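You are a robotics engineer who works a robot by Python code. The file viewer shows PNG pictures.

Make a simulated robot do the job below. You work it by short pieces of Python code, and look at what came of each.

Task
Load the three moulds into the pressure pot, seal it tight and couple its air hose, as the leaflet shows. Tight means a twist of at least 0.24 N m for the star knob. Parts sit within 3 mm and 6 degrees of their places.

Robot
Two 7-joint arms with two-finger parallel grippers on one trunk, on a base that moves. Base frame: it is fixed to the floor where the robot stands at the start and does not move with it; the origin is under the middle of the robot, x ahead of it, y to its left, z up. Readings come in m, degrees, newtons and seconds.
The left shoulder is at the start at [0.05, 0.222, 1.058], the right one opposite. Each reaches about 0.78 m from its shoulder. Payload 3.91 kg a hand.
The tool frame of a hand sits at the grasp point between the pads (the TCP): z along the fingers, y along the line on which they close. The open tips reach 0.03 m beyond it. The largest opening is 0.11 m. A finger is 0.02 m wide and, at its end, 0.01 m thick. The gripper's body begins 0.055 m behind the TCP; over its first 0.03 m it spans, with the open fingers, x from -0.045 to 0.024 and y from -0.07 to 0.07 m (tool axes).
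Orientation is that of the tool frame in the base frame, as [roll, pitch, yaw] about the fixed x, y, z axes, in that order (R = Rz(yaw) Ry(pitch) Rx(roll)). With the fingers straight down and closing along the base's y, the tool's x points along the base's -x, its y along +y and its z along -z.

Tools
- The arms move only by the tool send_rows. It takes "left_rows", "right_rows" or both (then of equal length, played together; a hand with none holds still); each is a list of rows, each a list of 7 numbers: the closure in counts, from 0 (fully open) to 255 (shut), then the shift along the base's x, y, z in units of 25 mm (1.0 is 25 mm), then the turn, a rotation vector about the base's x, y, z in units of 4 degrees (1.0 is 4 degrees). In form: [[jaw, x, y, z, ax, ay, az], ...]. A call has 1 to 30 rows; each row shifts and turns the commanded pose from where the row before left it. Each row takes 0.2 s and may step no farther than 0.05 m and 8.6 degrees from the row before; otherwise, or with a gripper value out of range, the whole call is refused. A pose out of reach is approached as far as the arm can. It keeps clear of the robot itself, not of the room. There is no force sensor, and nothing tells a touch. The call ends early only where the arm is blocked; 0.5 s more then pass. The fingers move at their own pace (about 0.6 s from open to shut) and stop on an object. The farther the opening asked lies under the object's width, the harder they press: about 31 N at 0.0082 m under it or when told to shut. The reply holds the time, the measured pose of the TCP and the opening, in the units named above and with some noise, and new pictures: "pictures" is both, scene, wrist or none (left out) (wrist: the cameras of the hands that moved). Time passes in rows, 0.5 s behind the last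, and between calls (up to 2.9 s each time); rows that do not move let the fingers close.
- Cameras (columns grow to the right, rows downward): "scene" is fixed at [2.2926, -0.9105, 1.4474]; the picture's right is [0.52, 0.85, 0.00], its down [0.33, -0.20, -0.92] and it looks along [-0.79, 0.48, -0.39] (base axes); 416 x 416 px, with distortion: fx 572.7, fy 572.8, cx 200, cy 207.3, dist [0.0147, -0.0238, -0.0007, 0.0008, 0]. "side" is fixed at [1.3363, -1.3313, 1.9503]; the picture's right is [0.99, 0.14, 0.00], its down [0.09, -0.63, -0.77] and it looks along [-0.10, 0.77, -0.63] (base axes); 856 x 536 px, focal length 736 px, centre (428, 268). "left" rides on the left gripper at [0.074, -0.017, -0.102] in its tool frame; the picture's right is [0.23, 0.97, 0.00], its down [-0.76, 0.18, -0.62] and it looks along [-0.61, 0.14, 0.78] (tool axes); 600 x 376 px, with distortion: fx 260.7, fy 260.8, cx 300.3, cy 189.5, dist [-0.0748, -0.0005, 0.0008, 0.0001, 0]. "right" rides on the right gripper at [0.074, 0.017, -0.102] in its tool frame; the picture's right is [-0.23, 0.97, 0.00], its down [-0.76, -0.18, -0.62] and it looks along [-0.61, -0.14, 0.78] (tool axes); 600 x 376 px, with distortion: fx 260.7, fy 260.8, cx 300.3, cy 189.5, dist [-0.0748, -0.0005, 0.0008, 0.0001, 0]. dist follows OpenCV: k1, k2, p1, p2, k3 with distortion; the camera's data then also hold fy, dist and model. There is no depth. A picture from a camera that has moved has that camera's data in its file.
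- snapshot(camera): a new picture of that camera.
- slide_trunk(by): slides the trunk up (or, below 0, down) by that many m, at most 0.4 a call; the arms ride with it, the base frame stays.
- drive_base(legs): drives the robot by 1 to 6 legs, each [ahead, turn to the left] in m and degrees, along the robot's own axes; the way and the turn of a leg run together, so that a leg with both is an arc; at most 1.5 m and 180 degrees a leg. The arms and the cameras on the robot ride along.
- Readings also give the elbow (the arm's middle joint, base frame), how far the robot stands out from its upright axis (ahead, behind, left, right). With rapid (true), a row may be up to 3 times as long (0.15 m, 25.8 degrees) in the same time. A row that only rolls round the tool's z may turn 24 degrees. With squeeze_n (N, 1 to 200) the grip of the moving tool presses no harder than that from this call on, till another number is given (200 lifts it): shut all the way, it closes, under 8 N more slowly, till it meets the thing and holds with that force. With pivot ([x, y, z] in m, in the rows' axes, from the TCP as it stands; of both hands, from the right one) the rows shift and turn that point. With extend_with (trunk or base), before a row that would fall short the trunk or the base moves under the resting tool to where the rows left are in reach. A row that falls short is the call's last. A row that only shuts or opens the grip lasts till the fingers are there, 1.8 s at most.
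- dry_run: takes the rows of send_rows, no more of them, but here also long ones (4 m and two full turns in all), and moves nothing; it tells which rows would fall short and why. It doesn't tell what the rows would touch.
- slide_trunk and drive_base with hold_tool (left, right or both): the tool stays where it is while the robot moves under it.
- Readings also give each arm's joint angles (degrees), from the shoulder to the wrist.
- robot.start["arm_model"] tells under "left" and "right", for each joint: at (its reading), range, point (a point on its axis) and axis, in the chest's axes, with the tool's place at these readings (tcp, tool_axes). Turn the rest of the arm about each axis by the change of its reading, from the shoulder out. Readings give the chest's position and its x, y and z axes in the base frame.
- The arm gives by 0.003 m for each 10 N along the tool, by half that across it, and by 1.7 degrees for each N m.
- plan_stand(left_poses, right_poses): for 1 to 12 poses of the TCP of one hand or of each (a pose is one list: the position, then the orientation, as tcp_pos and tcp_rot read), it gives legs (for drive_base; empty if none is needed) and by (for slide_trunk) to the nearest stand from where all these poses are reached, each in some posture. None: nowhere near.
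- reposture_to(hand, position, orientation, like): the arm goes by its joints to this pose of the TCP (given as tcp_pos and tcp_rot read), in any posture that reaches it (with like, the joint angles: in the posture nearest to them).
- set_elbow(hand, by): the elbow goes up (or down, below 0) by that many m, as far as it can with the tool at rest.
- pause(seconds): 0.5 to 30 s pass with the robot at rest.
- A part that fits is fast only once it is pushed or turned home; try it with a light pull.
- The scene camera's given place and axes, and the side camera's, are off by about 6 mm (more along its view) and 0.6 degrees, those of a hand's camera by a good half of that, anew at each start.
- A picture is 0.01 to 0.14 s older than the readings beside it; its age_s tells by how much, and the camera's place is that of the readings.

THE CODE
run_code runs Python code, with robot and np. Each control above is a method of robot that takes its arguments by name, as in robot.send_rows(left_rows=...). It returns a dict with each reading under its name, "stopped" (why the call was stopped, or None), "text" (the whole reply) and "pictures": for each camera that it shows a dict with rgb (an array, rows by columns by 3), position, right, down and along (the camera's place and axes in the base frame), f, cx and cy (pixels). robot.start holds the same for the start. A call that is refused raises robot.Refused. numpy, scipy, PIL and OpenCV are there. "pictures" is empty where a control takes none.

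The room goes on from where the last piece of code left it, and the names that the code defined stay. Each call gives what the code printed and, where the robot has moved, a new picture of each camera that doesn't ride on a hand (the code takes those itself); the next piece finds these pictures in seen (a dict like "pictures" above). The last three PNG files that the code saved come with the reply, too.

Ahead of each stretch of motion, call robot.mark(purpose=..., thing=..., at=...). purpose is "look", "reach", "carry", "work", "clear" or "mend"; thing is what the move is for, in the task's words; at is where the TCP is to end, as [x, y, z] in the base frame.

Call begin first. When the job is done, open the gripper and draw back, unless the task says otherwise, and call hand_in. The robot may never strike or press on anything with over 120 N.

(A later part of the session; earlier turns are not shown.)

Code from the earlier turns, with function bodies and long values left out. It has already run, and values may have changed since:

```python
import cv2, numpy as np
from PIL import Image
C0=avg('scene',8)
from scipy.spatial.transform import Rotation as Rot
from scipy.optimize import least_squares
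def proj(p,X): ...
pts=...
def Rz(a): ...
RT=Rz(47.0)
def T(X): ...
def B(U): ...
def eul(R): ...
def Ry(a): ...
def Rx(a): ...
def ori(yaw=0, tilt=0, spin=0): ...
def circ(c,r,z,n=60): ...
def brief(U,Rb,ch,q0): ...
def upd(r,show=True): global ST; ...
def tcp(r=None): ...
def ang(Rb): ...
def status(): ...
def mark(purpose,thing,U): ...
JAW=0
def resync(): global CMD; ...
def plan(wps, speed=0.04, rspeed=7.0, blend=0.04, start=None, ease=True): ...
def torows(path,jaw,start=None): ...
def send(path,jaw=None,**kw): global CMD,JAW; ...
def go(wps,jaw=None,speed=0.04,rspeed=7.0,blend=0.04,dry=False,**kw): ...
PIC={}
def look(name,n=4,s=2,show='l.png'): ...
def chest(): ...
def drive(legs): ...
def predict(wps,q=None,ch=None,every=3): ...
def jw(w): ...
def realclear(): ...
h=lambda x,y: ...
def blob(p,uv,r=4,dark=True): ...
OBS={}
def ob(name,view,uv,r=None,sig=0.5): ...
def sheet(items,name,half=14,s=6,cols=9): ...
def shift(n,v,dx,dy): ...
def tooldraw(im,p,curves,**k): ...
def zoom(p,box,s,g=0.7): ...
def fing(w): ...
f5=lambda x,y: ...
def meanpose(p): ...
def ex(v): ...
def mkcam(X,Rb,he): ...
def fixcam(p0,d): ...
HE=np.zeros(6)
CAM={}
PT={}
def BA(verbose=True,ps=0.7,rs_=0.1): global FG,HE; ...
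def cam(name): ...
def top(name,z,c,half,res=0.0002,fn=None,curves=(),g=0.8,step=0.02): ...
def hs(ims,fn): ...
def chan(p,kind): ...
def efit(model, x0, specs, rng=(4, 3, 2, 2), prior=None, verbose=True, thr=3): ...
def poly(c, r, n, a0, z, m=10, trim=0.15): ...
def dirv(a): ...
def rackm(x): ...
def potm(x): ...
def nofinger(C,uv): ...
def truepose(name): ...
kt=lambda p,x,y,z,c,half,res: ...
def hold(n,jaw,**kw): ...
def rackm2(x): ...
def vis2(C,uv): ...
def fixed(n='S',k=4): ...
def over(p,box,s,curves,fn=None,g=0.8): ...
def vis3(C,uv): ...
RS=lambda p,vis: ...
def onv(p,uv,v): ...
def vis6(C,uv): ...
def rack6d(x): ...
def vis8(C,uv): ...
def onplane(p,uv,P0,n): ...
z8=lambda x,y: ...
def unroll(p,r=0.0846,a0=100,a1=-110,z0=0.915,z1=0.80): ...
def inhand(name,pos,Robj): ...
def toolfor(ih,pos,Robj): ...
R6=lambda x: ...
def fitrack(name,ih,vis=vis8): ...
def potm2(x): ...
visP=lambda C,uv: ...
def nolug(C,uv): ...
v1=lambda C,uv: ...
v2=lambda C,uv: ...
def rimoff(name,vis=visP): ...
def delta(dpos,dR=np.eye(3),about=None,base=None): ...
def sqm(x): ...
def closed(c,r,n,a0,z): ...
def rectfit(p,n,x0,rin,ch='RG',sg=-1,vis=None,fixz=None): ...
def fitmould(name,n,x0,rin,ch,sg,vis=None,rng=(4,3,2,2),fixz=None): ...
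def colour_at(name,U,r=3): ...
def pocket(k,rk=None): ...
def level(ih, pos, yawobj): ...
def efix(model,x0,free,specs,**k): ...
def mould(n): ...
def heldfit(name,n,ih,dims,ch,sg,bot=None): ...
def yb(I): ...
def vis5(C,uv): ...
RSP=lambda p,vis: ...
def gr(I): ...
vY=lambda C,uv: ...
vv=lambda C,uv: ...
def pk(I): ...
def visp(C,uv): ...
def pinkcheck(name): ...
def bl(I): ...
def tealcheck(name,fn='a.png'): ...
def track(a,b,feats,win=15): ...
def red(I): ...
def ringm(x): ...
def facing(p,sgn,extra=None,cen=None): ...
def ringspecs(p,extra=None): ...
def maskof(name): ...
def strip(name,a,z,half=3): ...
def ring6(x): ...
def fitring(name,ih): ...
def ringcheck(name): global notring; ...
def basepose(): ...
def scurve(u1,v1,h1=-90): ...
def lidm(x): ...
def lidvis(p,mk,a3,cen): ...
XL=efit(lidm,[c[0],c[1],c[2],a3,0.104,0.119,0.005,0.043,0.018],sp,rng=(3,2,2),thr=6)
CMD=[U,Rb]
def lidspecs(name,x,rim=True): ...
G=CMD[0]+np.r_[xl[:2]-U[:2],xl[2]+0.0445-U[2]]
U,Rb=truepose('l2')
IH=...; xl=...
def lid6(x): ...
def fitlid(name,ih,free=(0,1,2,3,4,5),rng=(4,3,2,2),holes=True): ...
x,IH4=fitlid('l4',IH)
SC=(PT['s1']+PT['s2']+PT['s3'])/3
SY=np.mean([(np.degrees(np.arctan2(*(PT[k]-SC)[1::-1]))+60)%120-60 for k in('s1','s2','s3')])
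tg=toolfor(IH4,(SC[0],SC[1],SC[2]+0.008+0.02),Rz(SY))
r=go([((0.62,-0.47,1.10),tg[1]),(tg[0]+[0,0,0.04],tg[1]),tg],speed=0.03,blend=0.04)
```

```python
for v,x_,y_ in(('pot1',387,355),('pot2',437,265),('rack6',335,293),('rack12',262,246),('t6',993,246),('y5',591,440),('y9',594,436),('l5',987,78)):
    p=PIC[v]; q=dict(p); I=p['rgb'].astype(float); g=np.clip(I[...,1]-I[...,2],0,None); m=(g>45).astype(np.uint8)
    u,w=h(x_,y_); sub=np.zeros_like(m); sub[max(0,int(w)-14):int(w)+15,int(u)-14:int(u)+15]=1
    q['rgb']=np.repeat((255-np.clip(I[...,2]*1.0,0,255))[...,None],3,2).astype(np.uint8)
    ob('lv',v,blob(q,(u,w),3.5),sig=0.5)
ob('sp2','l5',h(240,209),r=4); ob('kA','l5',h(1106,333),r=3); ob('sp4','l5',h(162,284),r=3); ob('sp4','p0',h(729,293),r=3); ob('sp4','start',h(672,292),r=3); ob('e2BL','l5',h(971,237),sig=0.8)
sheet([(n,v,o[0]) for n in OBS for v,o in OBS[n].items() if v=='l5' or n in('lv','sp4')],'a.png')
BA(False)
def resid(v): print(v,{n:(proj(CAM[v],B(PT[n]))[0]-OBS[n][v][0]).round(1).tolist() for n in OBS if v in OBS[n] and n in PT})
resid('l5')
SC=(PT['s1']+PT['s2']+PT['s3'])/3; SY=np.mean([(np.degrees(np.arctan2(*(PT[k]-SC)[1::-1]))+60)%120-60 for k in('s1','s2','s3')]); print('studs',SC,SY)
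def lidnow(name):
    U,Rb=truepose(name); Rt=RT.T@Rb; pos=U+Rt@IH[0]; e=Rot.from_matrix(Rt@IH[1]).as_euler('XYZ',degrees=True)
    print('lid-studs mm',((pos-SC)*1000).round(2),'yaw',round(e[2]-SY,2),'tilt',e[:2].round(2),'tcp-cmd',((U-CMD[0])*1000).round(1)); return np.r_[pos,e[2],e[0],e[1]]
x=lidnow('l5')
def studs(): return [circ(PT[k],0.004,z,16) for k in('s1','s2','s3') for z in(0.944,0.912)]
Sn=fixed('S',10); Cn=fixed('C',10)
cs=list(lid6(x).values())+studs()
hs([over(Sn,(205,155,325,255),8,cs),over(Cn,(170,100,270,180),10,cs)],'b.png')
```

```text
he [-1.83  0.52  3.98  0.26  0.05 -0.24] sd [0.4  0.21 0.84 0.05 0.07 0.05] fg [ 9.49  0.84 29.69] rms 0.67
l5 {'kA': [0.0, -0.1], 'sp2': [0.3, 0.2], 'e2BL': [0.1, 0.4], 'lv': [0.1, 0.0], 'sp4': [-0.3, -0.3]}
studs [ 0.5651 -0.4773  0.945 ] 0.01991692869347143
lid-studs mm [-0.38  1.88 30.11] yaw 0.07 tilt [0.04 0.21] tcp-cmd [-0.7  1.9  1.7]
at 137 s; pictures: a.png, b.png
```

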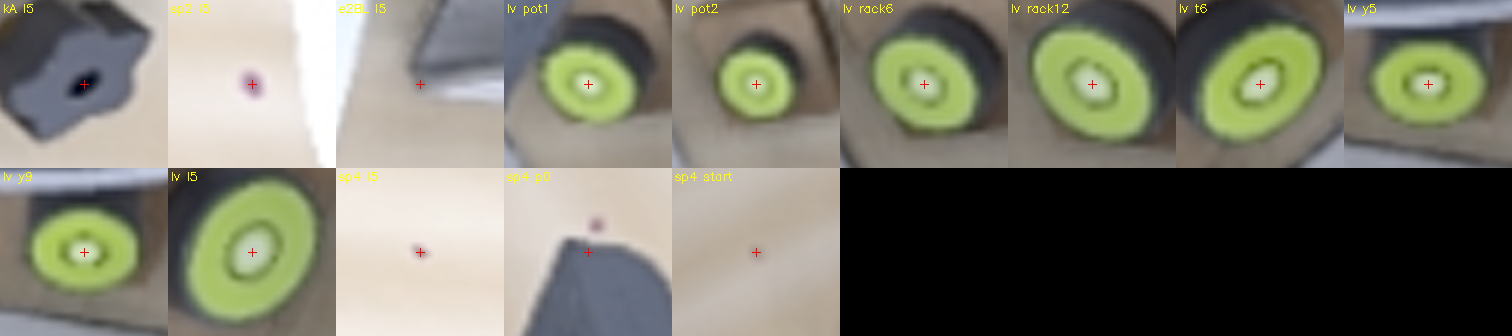

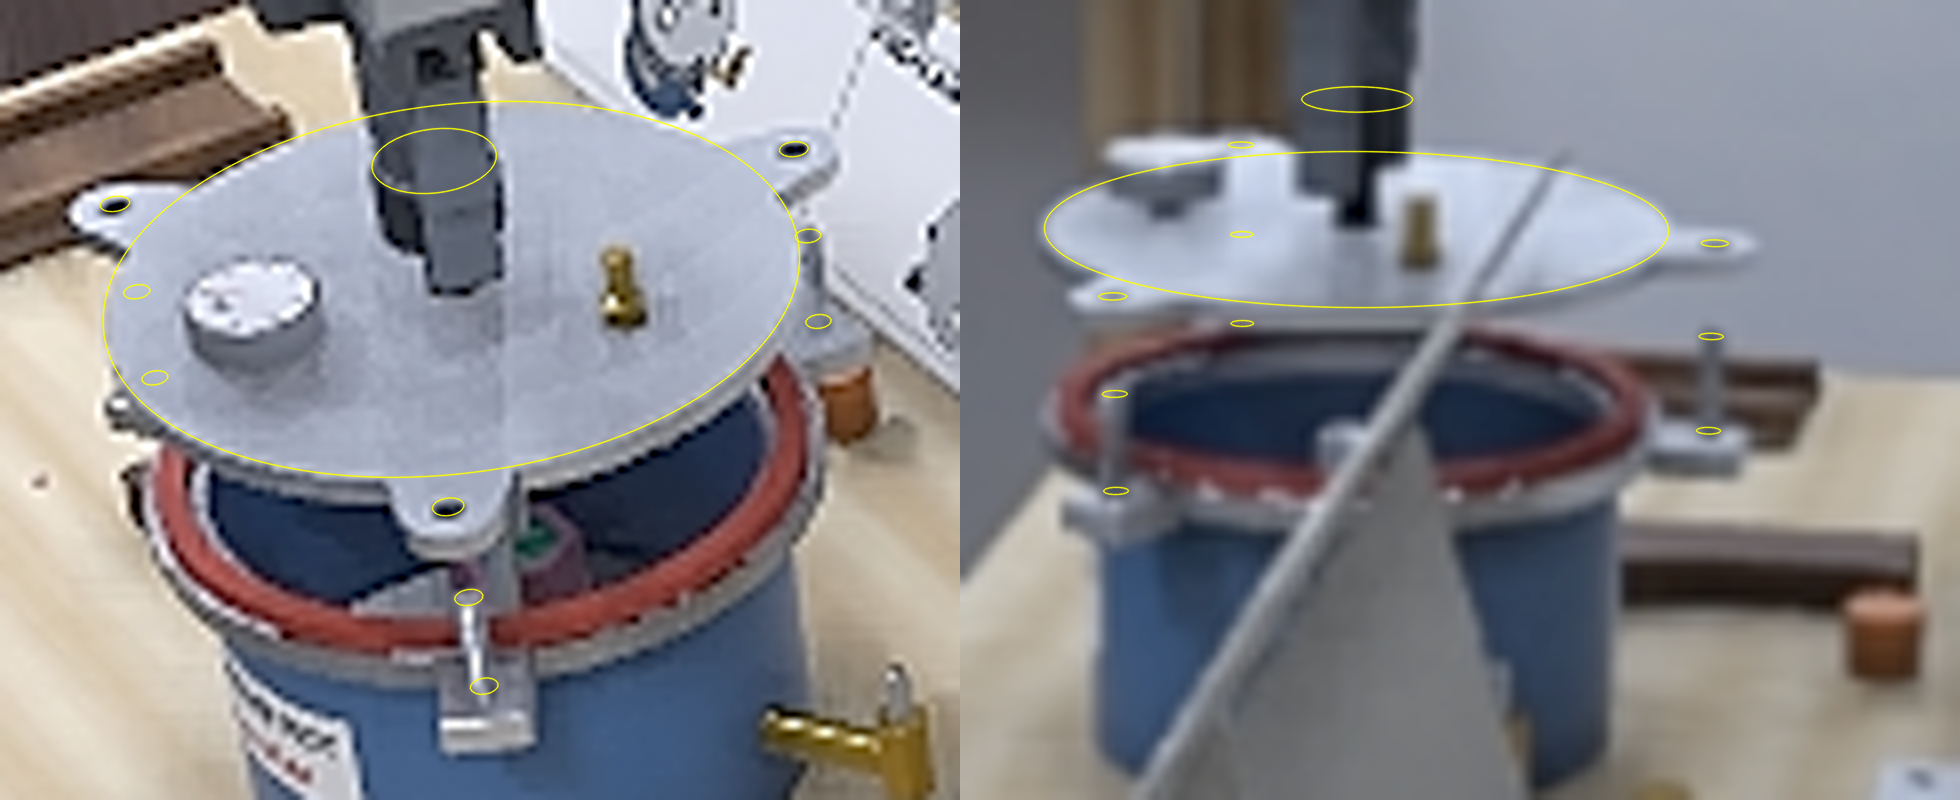

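```python
ob('sp4','p0',h(729,293),sig=0.5)
def autoobs(v,names):
    p=cam(v)
    for n in names:
        uv=proj(p,B(PT[n]))[0]
        if not(5<uv[0]<595 and 5<uv[1]<300): continue
        if n=='lv':
            q=dict(PIC[v]); q['rgb']=np.repeat((255-PIC[v]['rgb'][...,2:3]),3,2); u2=blob(q,uv,3.5)
        else: u2=blob(PIC[v],uv,{'sp2':4,'sp3':4,'lk':6,'lk2':6,'b1':5,'b2':5,'b3':5}.get(n,3))
        if np.hypot(*(np.array(u2)-uv))<3: ob(n,v,u2,sig=0.35)
        else: print('skip',n)
def localise(v,ps=0.7,rs_=0.07):
    X,Rb=meanpose(PIC[v]); ns=[n for n in OBS if v in OBS[n] and n in PT]
    def f(d): return np.r_[d[:3]/ps,d[3:]/rs_,((proj(mkcam(X+d[:3]/1000,ex(d[3:])@Rb,HE),B([PT[n] for n in ns]))-[OBS[n][v][0] for n in ns])/0.35).ravel()]
    s=least_squares(f,np.zeros(6),loss='soft_l1',f_scale=1.5); d=s.x; CAM[v]=dict(mkcam(X+d[:3]/1000,ex(d[3:])@Rb,HE),rgb=PIC[v]['rgb'])
    print('loc',T(d[:3]).round(2),T(d[3:]).round(2),dict(zip(ns,np.linalg.norm(s.fun[6:].reshape(-1,2)*0.35,axis=1).round(1).tolist())))
BA(False); SC=(PT['s1']+PT['s2']+PT['s3'])/3; x=lidnow('l5')
w=delta(np.r_[SC[:2]-x[:2],SC[2]+0.0102-x[2]],Ry(-x[5])@Rx(-x[4])@Rz(SY-x[3]),x[:3])
r=go([(w[0]+[0,0,0.008],w[1]),w],speed=0.007,blend=0.003)
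look('l6',8); autoobs('l6',['sp2','sp4','kA','lv']); localise('l6'); x=lidnow('l6')
```

```text
he [-1.81  0.5   3.99  0.26  0.04 -0.24] sd [0.39 0.21 0.84 0.05 0.07 0.05] fg [ 9.49  0.84 29.68] rms 0.47
lid-studs mm [-0.62  1.79 29.94] yaw 0.12 tilt [0.03 0.21] tcp-cmd [-0.9  1.8  1.6]
t 137.8 stopped None tcp [ 0.5646 -0.4788  0.9985] yaw,tu,tv [170.1   -0.05  -0.3 ] w 0.0371 q [40.9, 106.8, -56.7, 127.7, -88.7, 70.6, 104.5] elb [ 0.658 -0.22   1.286]
   base [ 0.1494 -0.2099] -89.9 chest [ 0.1466 -0.2087  1.221 ]
   err mm [-0.4 -0.  -0.2] rot [-0.2  -0.25  0.34]
    ["left joints allow a turn about the tool's z of: [270.0, -60.0]"]
   cam-derived tcp [ 0.5642 -0.4783  0.999 ] [170.02  -0.15  -0.42]
loc [-0.1   1.05 -1.  ] [ 0.03 -0.01 -0.04] {'kA': 0.1, 'sp2': 0.2, 'lv': 0.2, 'sp4': 0.3}
lid-studs mm [ 0.38 -0.75  7.74] yaw 0.16 tilt [-0.22 -0.28] tcp-cmd [-0.7  1.2 -0.9]
at 138 s; pictures: scene, side, l.png
```

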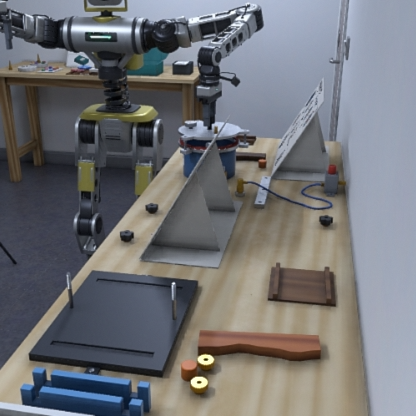

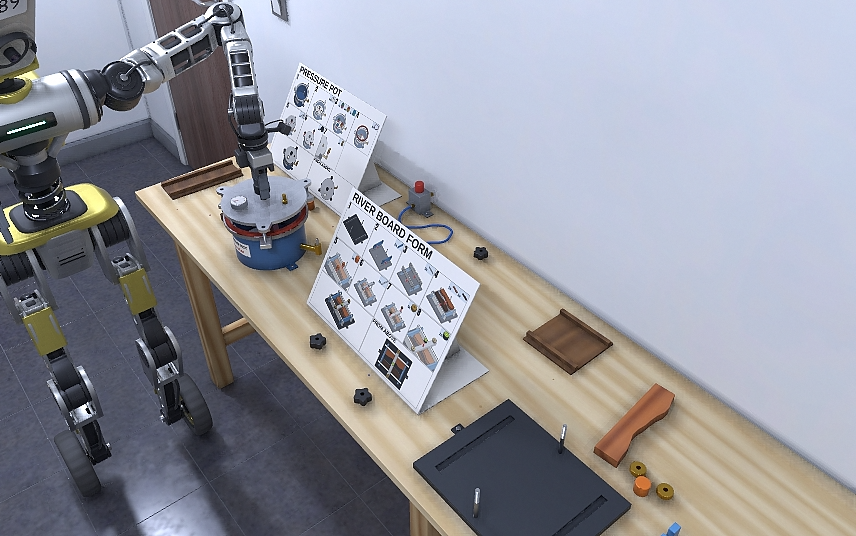

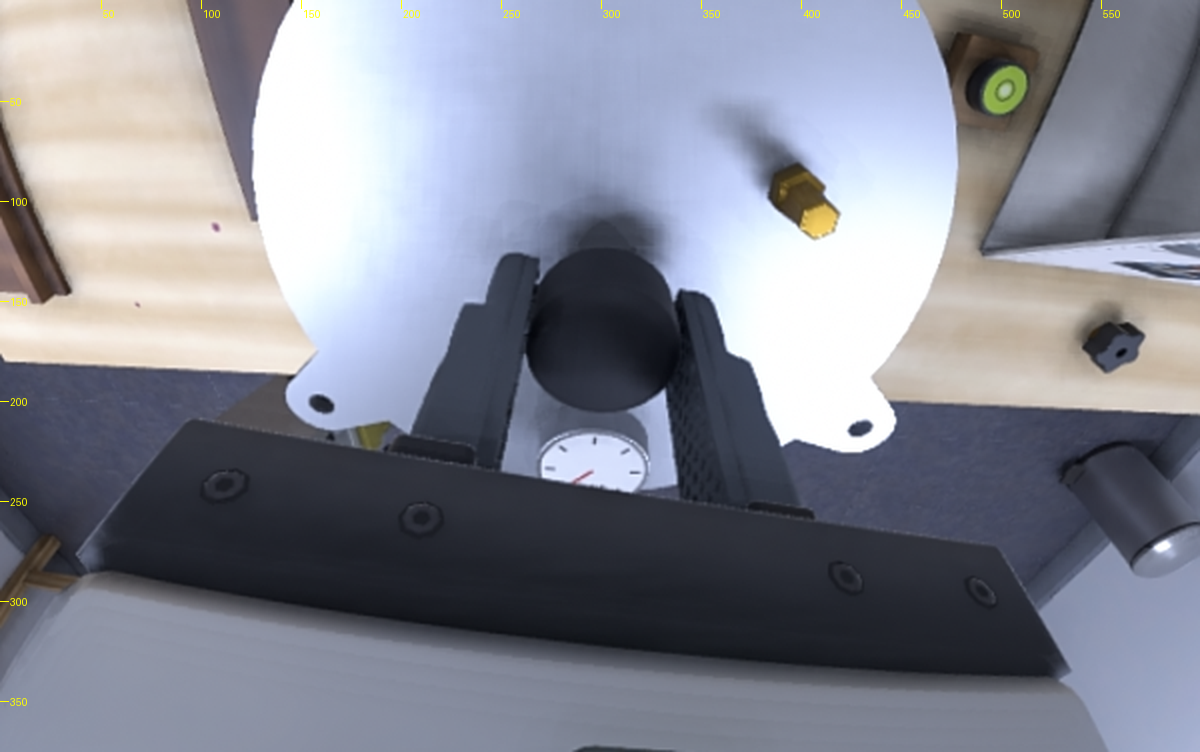

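```python
dR=Ry(0.15)@Rx(0.12)@Rz(-0.12)
r=send([delta((-0.0003,0.0006,0),dR,x[:3]),delta((-0.0003,0.0006,-0.0015),dR,x[:3]),delta((-0.0003,0.0006,-0.0035),dR,x[:3]),delta((-0.0003,0.0006,-0.0055),dR,x[:3])])
look('l7',8,show=None); autoobs('l7',['sp2','sp4','kA','lv']); localise('l7'); x=lidnow('l7')
def holes(ns,fn='a.png'): Image.fromarray(np.vstack([np.hstack([zoom(PIC[n],b,8,1.0) for b in((135,180,185,222),(405,192,455,234),(375,75,425,117))]) for n in ns])).save(fn)
holes(['l6','l7']); over(fixed('S',6),(205,165,325,255),8,[],'b.png');
```

```text
t 139.0 stopped None tcp [ 0.5636 -0.4763  0.9914] yaw,tu,tv [169.5   -0.15  -0.28] w 0.0371 q [40.4, 106.7, -57.5, 127.6, -89.4, 69.5, 104.2] elb [ 0.66  -0.224  1.28 ]
   base [ 0.1494 -0.2099] -89.9 chest [ 0.1465 -0.2087  1.221 ]
   err mm [-1.2  2.  -1.8] rot [-0.3  -0.3  -0.14]
    ["left joints allow a turn about the tool's z of: [270.0, -60.0]"]
   cam-derived tcp [ 0.5644 -0.4772  0.9925] [169.67  -0.2   -0.32]
loc [ 0.17  0.28 -0.04] [0.01 0.   0.07] {'kA': 0.2, 'sp2': 0.2, 'lv': 0.1, 'sp4': 0.2}
lid-studs mm [0.22 0.31 1.88] yaw -0.2 tilt [-0.19 -0.2 ] tcp-cmd [-0.6  1.8 -1.3]
at 139 s; pictures: scene, side, a.png, b.png
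```

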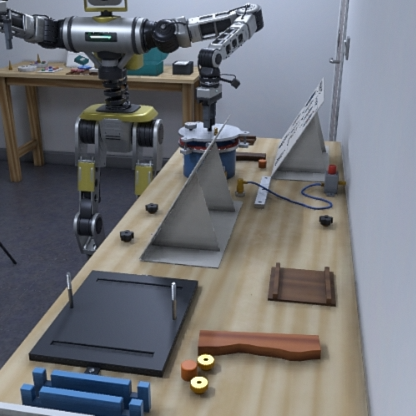

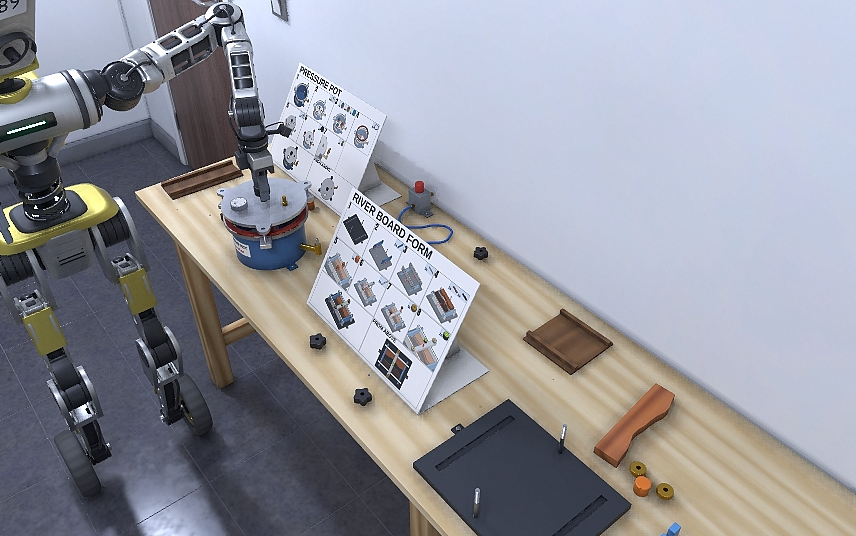

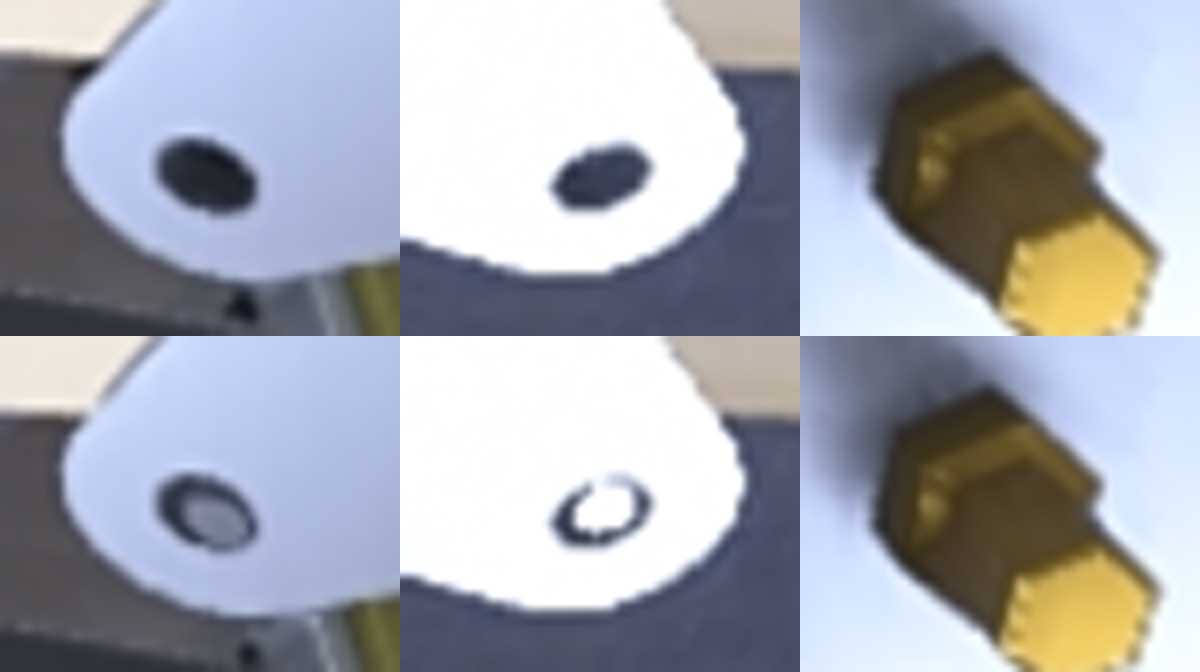

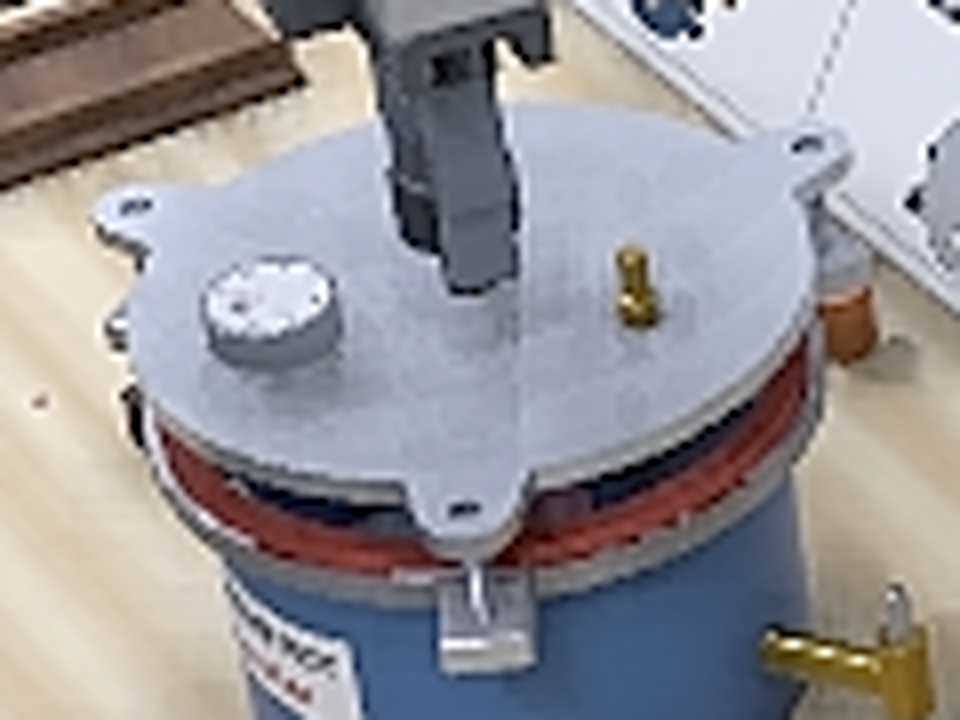

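```python
r=go([delta((-0.0001,-0.0002,-0.0205),Rz(0.08),x[:3])],speed=0.005)
look('l8',6,show='l.png'); autoobs('l8',['sp2','sp4','kA','lv']); localise('l8'); x=lidnow('l8'); holes(['l7','l8']); over(fixed('S',6),(205,165,325,255),8,[],'b.png');
```

```text
t 140.5 stopped None tcp [ 0.5639 -0.4776  0.9722] yaw,tu,tv [169.8   -0.33  -0.14] w 0.0371 q [38.7, 105.0, -59.5, 126.5, -92.0, 66.9, 105.0] elb [ 0.659 -0.227  1.276]
   base [ 0.1494 -0.2099] -89.9 chest [ 0.1467 -0.2088  1.221 ]
   err mm [-0.8  0.8 -0.5] rot [-0.17 -0.12  0.08]
    ["left joints allow a turn about the tool's z of: [270.0, -60.0]"]
   cam-derived tcp [ 0.5656 -0.4767  0.9723] [169.98  -0.39  -0.29]
loc [ 0.42  0.25 -0.  ] [-0.01 -0.02 -0.04] {'kA': 0.1, 'sp2': 0.2, 'lv': 0.1, 'sp4': 0.2}
lid-studs mm [  1.06  -0.05 -17.76] yaw 0.0 tilt [-0.13 -0.03] tcp-cmd [ 0.5  1.5 -0.4]
at 140 s; pictures: scene, side, l.png, a.png, b.png
```

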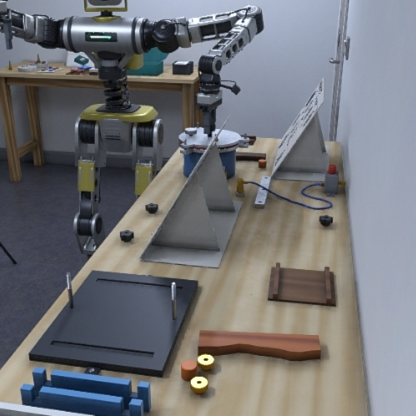

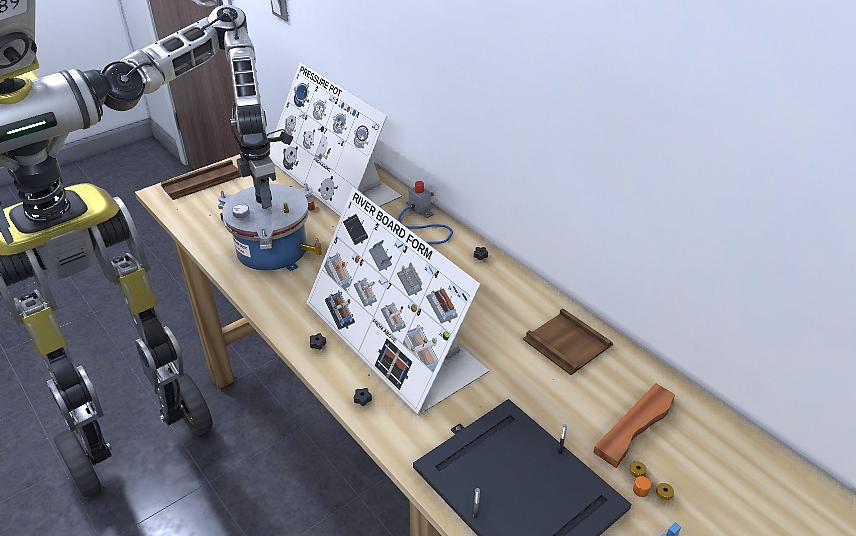

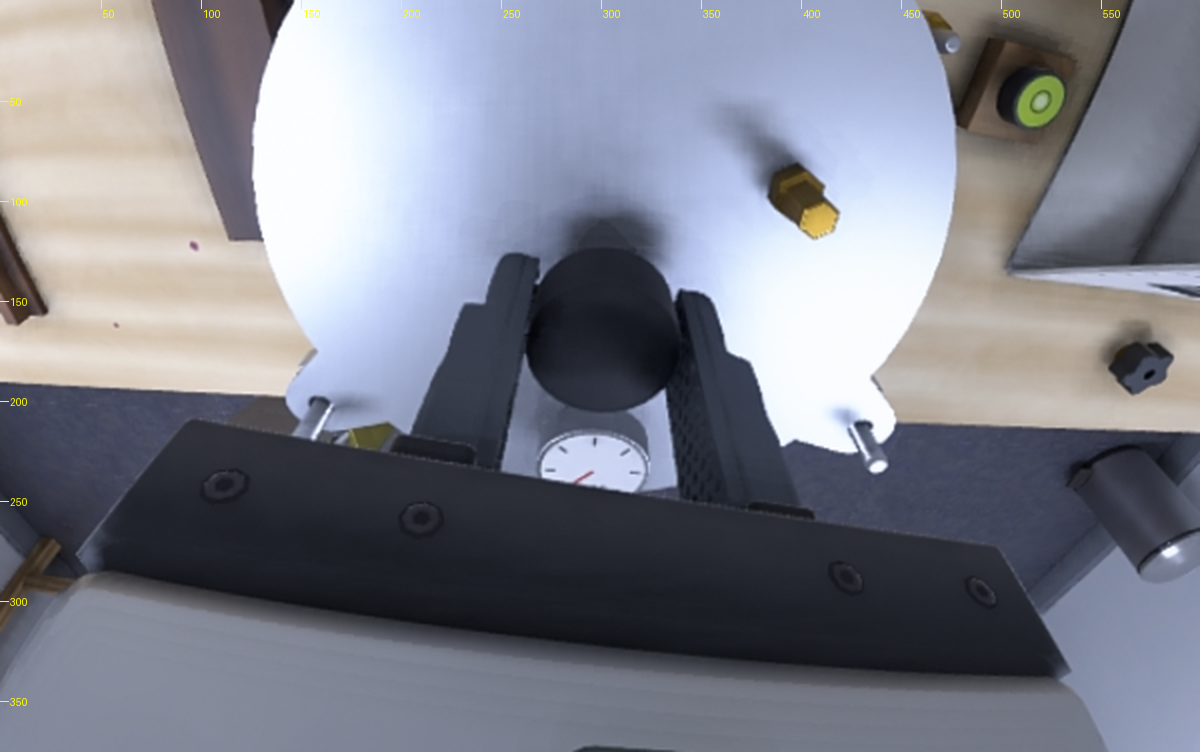

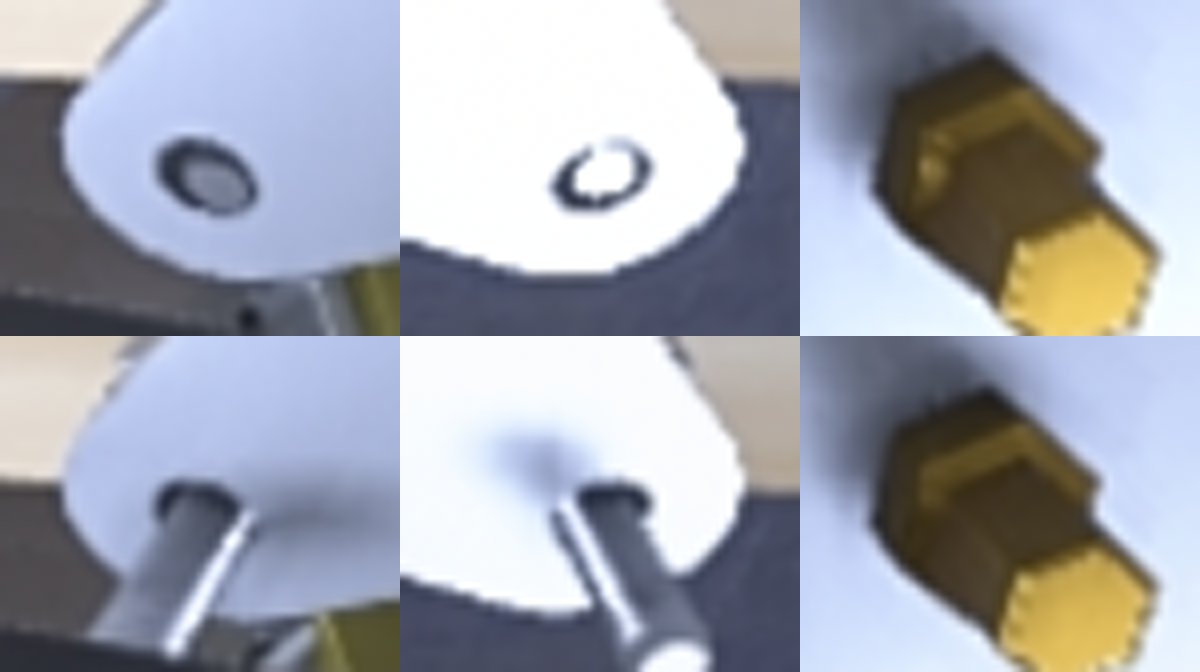

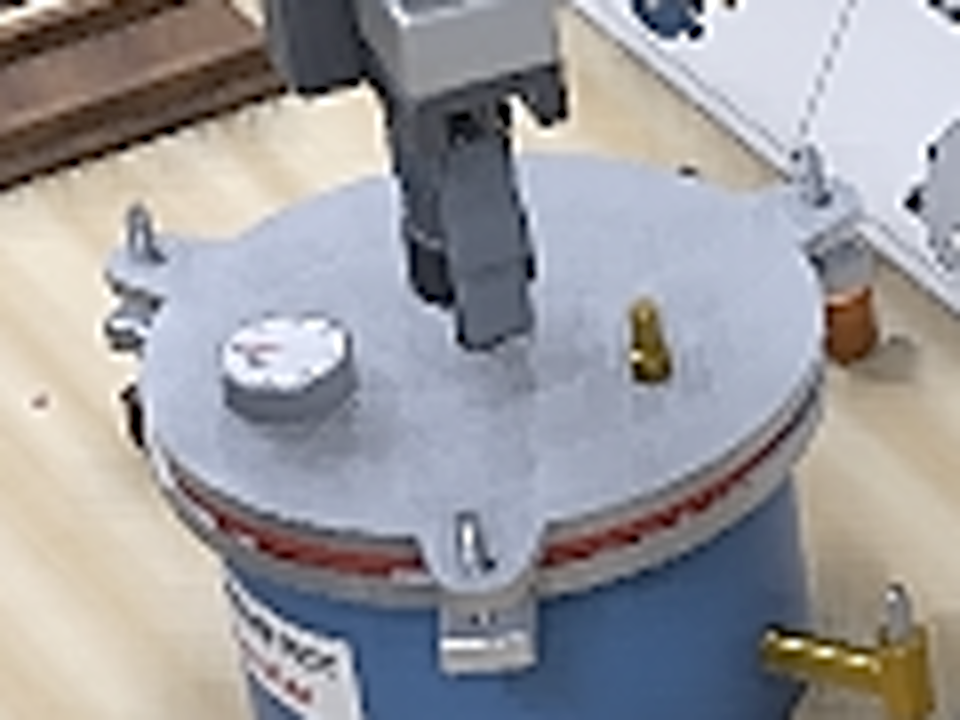

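```python
mark('work','lid',CMD[0]+[0,0,-0.003])
r=send([delta((-0.0003,0,-0.0015)),delta((-0.0003,0,-0.003))])
look('l9',4,show=None); autoobs('l9',['sp2','sp4','kA','lv']); localise('l9'); x=lidnow('l9')
if x[2]-SC[2]>-0.0195:
    mark('clear','lid',CMD[0]+[0,0,0.07])
    r=send([delta((0,0,0.003))]*1,jaw=255) if False else send([delta((0,0,0.002)),delta((0,0,0.003)),delta((0,0,0.003))],jaw=[jw(0.04),jw(0.056),jw(0.056)])
    look('l10',4,show=None); holes(['l9','l10'])
```

```text
t 141.0 stopped None tcp [ 0.5641 -0.476   0.9712] yaw,tu,tv [169.7   -0.21  -0.06] w 0.0371 q [38.5, 104.8, -59.6, 126.5, -92.4, 66.8, 105.1] elb [ 0.661 -0.228  1.274]
   base [ 0.1494 -0.2099] -89.9 chest [ 0.1471 -0.2088  1.2224]
   err mm [-0.4  2.4  1.5] rot [-0.09 -0.24 -0.02]
    ["left joints allow a turn about the tool's z of: [270.0, -60.0]"]
   cam-derived tcp [ 0.5646 -0.4767  0.9718] [169.71  -0.21  -0.16]
loc [ 0.12 -0.2  -0.55] [-0.03 -0.02  0.  ] {'kA': 0.0, 'sp2': 0.1, 'lv': 0.0, 'sp4': 0.3}
lid-studs mm [  0.44   0.34 -19.08] yaw -0.15 tilt [-0.04 -0.18] tcp-cmd [0.  1.9 1.3]
t 141.9 stopped None tcp [ 0.5642 -0.476   0.9719] yaw,tu,tv [169.7   -0.23  -0.16] w 0.0562 q [38.5, 104.9, -59.5, 126.7, -92.4, 66.8, 105.3] elb [ 0.66  -0.227  1.273]
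   base [ 0.1494 -0.2099] -89.9 chest [ 0.1469 -0.2088  1.2223]
   err mm [-0.2  2.4 -0.8] rot [-0.19 -0.22 -0.02]
    ["left joints allow a turn about the tool's z of: [270.0, -60.0]"]
   cam-derived tcp [ 0.5646 -0.4765  0.9715] [169.63  -0.25  -0.22]
at 142 s; pictures: scene, side, a.png
```

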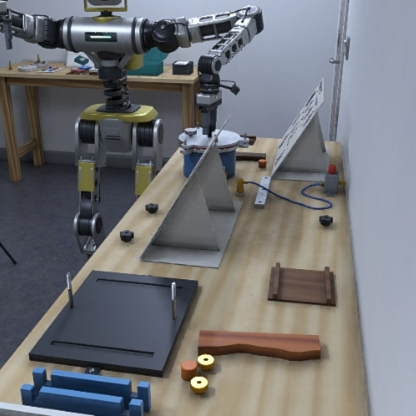

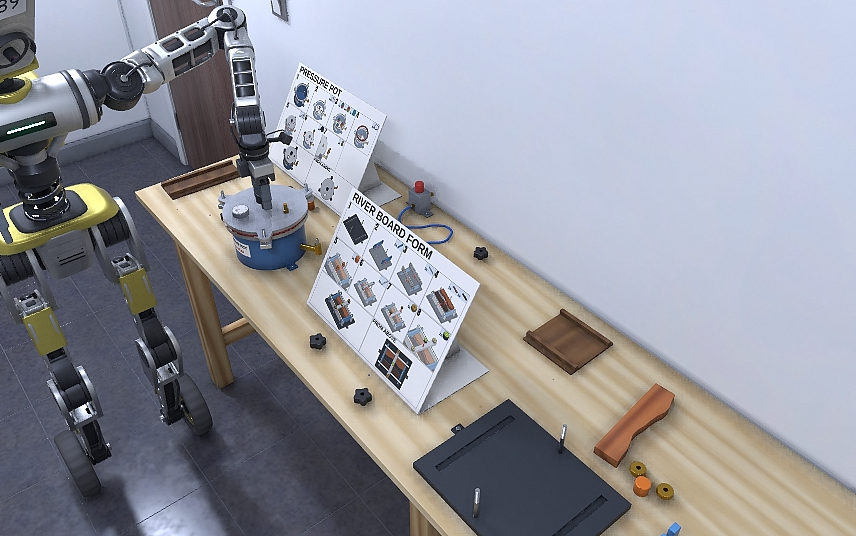

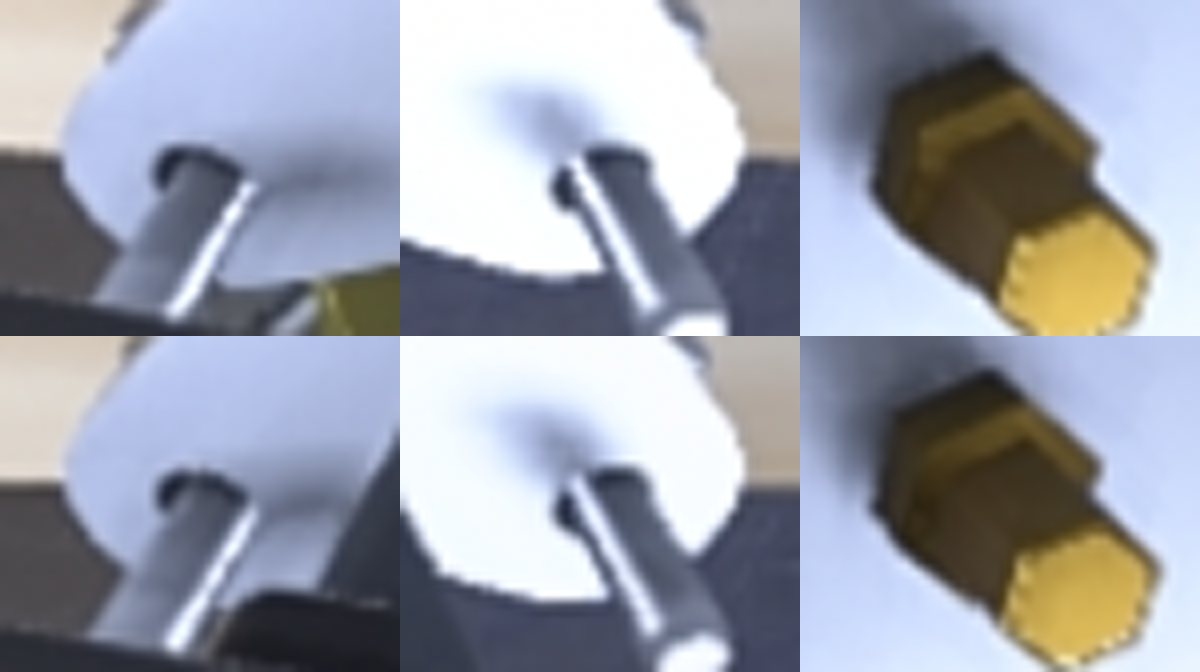

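```python
ob('kB','pot2',h(47,196),r=2.5); ob('kB','t6',h(1038,560),r=2); ob('kB','S',pts['knobB top'][1],sig=0.7); ob('kB','C',pts['knobB top'][0],sig=0.7)
ob('kC','rack4',h(851,431),r=4); ob('h1','rack4',h(5,201),sig=2)
BA(False); print({k:PT[k].round(4) for k in('kA','kB','kC')})
ZK=0.8228
Image.fromarray(np.vstack([np.hstack([top(n,ZK,PT[k],0.028,0.00016,g=0.5,step=0.01) for n,k in l]) for l in([('l8','kA'),('pot1','kA'),('pot2','kA'),('S','kA')],[('rack4','kC'),('rack0','kC'),('pot2','kB'),('S','kB')])])).save('a.png')
hs([zoom(C0,(110,195,170,250),10,0.6),zoom(PIC['rack4'],(395,180,455,235),10,0.5)],'b.png')
```

```text
he [-1.54  0.33  3.77  0.22 -0.01 -0.24] sd [0.37 0.2  0.83 0.04 0.07 0.05] fg [ 9.51  0.96 29.67] rms 0.62
{'kA': array([ 0.4673, -0.8486,  0.8237]), 'kB': array([ 0.4536, -1.0376,  0.8193]), 'kC': array([ 0.9522, -0.8416,  0.8225])}
at 142 s; pictures: a.png, b.png
```

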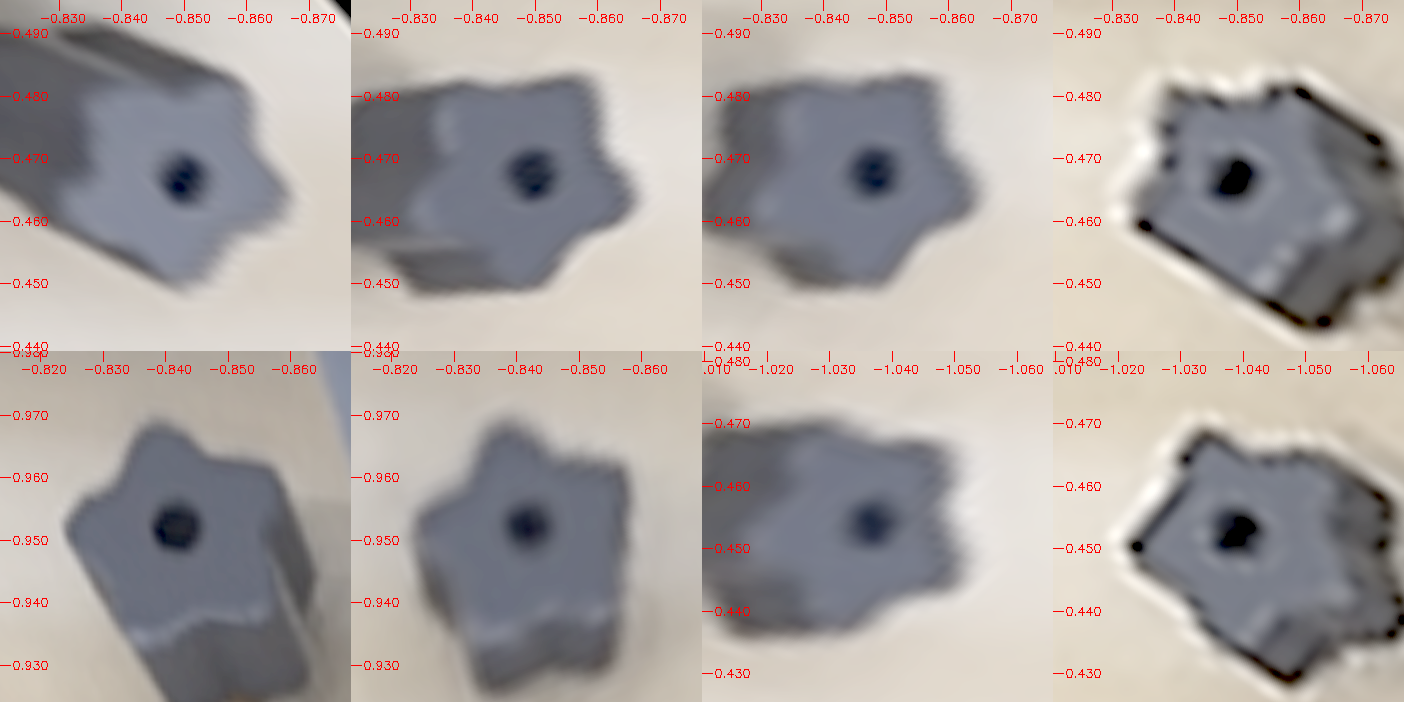

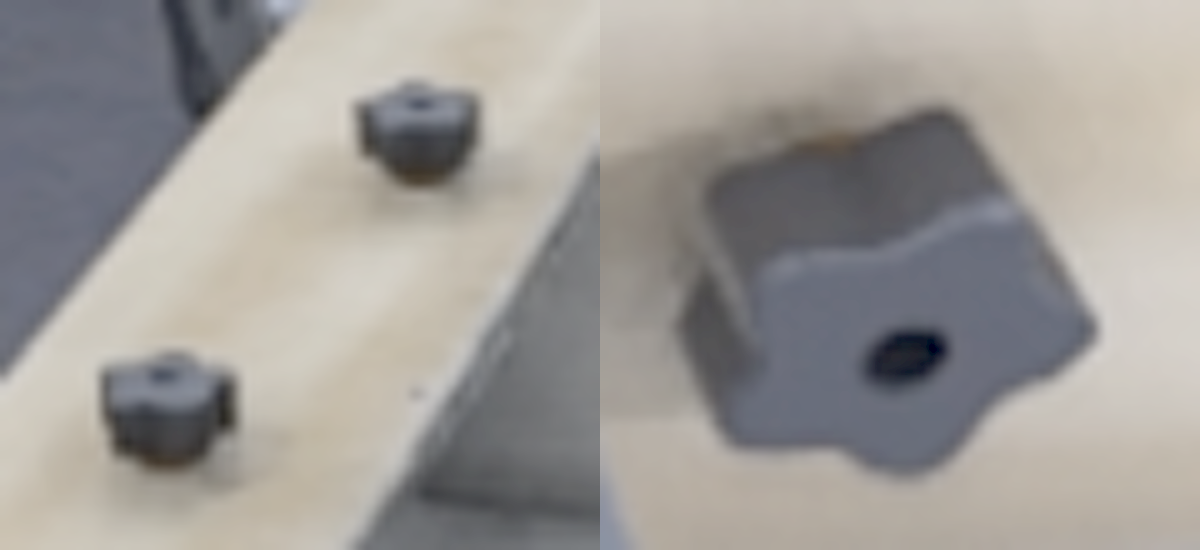

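```python
def worst(k=8):
    L=[(float(np.linalg.norm(proj(CAM[v],B(PT[n]))[0]-o[0])),n,v) for n in OBS if n in PT for v,o in OBS[n].items()]; L.sort(reverse=True); print([(round(a,1),n,v) for a,n,v in L[:k]]); return L
L=worst()
del OBS['h1']['rack4']
for a,n,v in L:
    if a>1.5 and v in OBS[n]: del OBS[n][v]
BA(False); worst(); print({k:PT[k].round(4) for k in('kA','kB','kC','s1','s2','s3')})
def starm(x): # cx,cy,z,phi,r0,amp,rh
    a=np.linspace(0,2*np.pi,101); r=x[4]+x[5]*np.cos(5*(a-np.radians(x[3])))
    return {'s':np.c_[x[0]+r*np.cos(a),x[1]+r*np.sin(a),np.full(101,x[2])],'h':circ(x[:2],x[6],x[2],20)}
def farside(p,extra=None):
    c=T(p['position'])
    def g(C,uv):
        t=np.gradient(C,axis=0); n=np.c_[t[:,1],-t[:,0]]; n/=np.linalg.norm(n,axis=1)[:,None]; d=c[:2]-C[:,:2]; d/=np.linalg.norm(d,axis=1)[:,None]
        rad=C[:,:2]-C[:-1,:2].mean(0); rad/=np.linalg.norm(rad,axis=1)[:,None]
        return ((n*d).sum(1)<-0.1)&((rad*d).sum(1)<0)&(extra(C,uv) if extra else True)
    return g
def starspecs(name,mask=True):
    p=cam(name); mk=maskof(name) if mask else None; return [(p,'s','R',1,farside(p,mk)),(p,'h','gray',1,mk)]
XC=efit(starm,[0.9522,-0.8416,0.8228,13,0.0158,0.0022,0.0037],sum([starspecs(n) for n in('rack4','rack0','rack3','leaf')],[]),rng=(2,2,2),thr=5)
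XA=efix(starm,[*PT['kA'][:2],XC[2],-30,*XC[4:]],(0,1,3),sum([starspecs(n) for n in('pot1','pot2','l8','l5','t6')],[]),rng=(2,2,2),thr=5)
XB=efix(starm,[0.4535,-1.038,XC[2],20,*XC[4:]],(0,1,3),sum([starspecs(n) for n in('pot2','t6')],[])+starspecs('S',False),rng=(2,2,2),thr=5)
hs([top(n,x_[2],x_,0.028,0.00016,curves=starm(x_).values(),g=0.5,step=0.01) for n,x_ in(('rack4',XC),('l8',XA),('pot2',XB),('S',XB))],'a.png')
s=starm([0,0,0,0,*XC[4:]])['s']; print('extent',s[:,0].max(),s[:,0].min())
print(robot.dry_run(left_rows=[[JAW,0,0,0,0,0,-5.9]])['text'])
for kw in(dict(left_rows=[[JAW,0,0,-0.01,0,0,-5.9]]),):
    try: print(robot.dry_run(**kw,pivot=[0.001,0.001,0])['text'])
    except Exception as e: print('E',e)
```

```text
[(3.0, 'kB', 't6'), (2.2, 'red', 'rack5'), (1.5, 'gauge', 'y0'), (1.4, 'h1', 'rack4'), (1.2, 's2', 'pot2'), (1.2, 'kB', 'pot2'), (1.0, 's1', 'C'), (1.0, 'red', 'rack1')]
he [-1.8   0.51  3.96  0.27  0.04 -0.23] sd [0.37 0.2  0.82 0.04 0.07 0.05] fg [ 9.49  0.85 29.68] rms 0.41
[(1.2, 's2', 'pot2'), (1.0, 'red', 'leaf'), (1.0, 's3', 'pot2'), (0.9, 's1', 'C'), (0.8, 's1', 't6'), (0.8, 'orange', 'rack6'), (0.8, 'gauge', 'rack0'), (0.8, 'lBL', 'pot2')]
{'kA': array([ 0.4672, -0.849 ,  0.8228]), 'kB': array([ 0.4537, -1.039 ,  0.8223]), 'kC': array([ 0.9522, -0.8417,  0.8222]), 's1': array([ 0.506 , -0.5805,  0.9448]), 's2': array([ 0.5056, -0.374 ,  0.9451]), 's3': array([ 0.6836, -0.4776,  0.9451])}
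fit [ 0.9524 -0.8418  0.822  13.7114  0.0153  0.0023  0.0039] n [43, 21, 44, 21, 21, 15, 43, 21] med 0.12
fit [  0.467   -0.8499 -33.0211] n [42, 21, 43, 21, 42, 21, 42, 21, 42, 21] med 0.13
fit [ 0.4534 -1.039  24.0903] n [43, 19, 32, 12, 41, 21] med 0.13
extent 0.017662105820775587 -0.015111325248420784
every row is in reach
every row is in reach
at 142 s; pictures: scene, side, a.png
```

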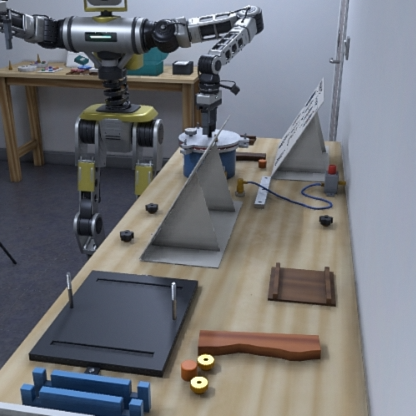

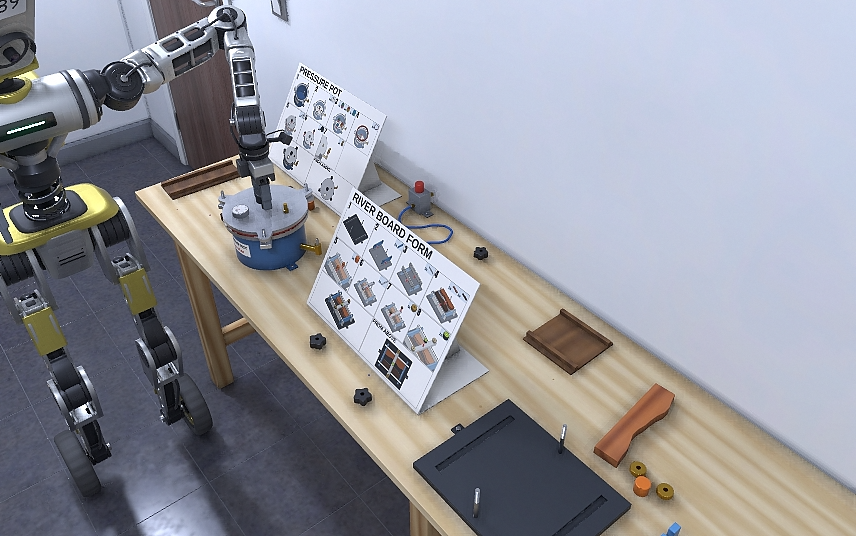

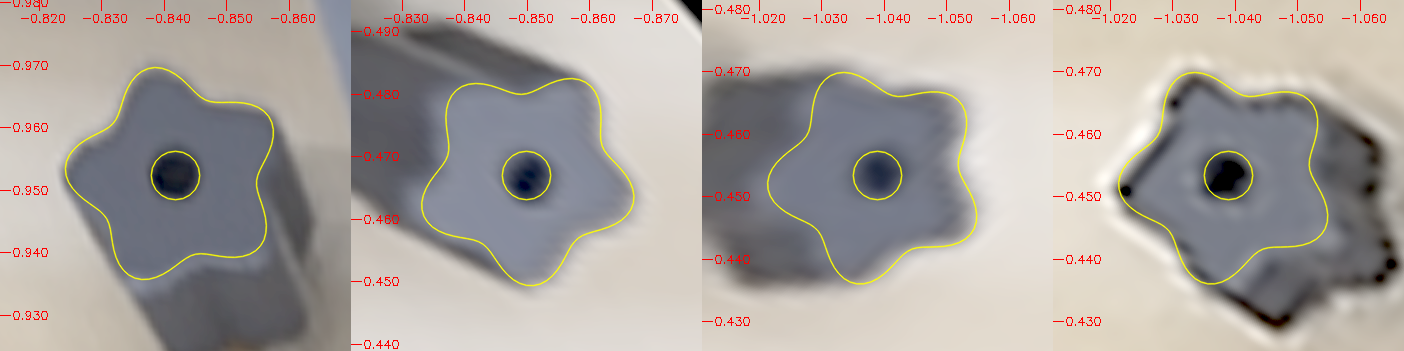

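```python
def knobgrasp(x,yaw0):
    yaw=yaw0+((x[3]-90-yaw0+18)%36-18); lobeplus=abs((yaw+90-x[3]+36)%72-36)<18
    return np.r_[x[:2]+(1 if lobeplus else -1)*0.0013*dirv(yaw+90),x[2]+0.016],yaw
G,yaw=knobgrasp(XA,201); print(G,yaw)
mark('reach','star knob',G)
r=go([(CMD[0]+[0,0,0.055],CMD[1]),((0.50,-0.62,1.02),ori(188)),((0.467,-0.73,0.95),ori(yaw))],jaw=jw(0.056),blend=0.04)
if r and not r['stopped']:
    drive([[0.115,0]]); look('a0',4); realclear()
    xa=efix(starm,XA,(0,1,3),starspecs('a0'),rng=(4,2,2),thr=5)
```

```text
[ 0.4666 -0.8487  0.838 ] 200.97885107204416
t 144.6 stopped None tcp [ 0.4676 -0.7261  0.9503] yaw,tu,tv [-159.1    -0.04    0.09] w 0.0562 q [58.0, 43.9, -53.3, 76.2, -115.1, 96.6, 134.2] elb [ 0.565 -0.456  1.117]
   base [ 0.1494 -0.2099] -89.9 chest [ 0.1458 -0.2085  1.2247]
   err mm [0.6 3.9 0.3] rot [ 0.09  0.04 -0.08]
    ["left joints allow a turn about the tool's z of: [310.0, -40.0]"]
t 146.1 stopped None tcp [ 0.4671 -0.8397  0.9494] yaw,tu,tv [-159.2   -0.     0. ] w 0.0562 q [58.0, 44.0, -53.3, 76.3, -115.1, 96.6, 134.2] elb [ 0.564 -0.568  1.114]
   base [ 0.1419 -0.3233] -89.7 chest [ 0.1468 -0.3228  1.2251]
   cam-derived tcp [ 0.4674 -0.8397  0.9497] [-159.08    0.05   -0.14]
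fk err [ 0.6 -0.3  1. ] {'e1': (0.289, 0.401), 'e2': (0.104, 0.07), 'wall': (0.397, 0.449), 'pot': (0.126, 0.184)}
fit [  0.4663  -0.8497 -32.8122] n [53, 21] med 0.45
at 146 s; pictures: scene, side, l.png
```

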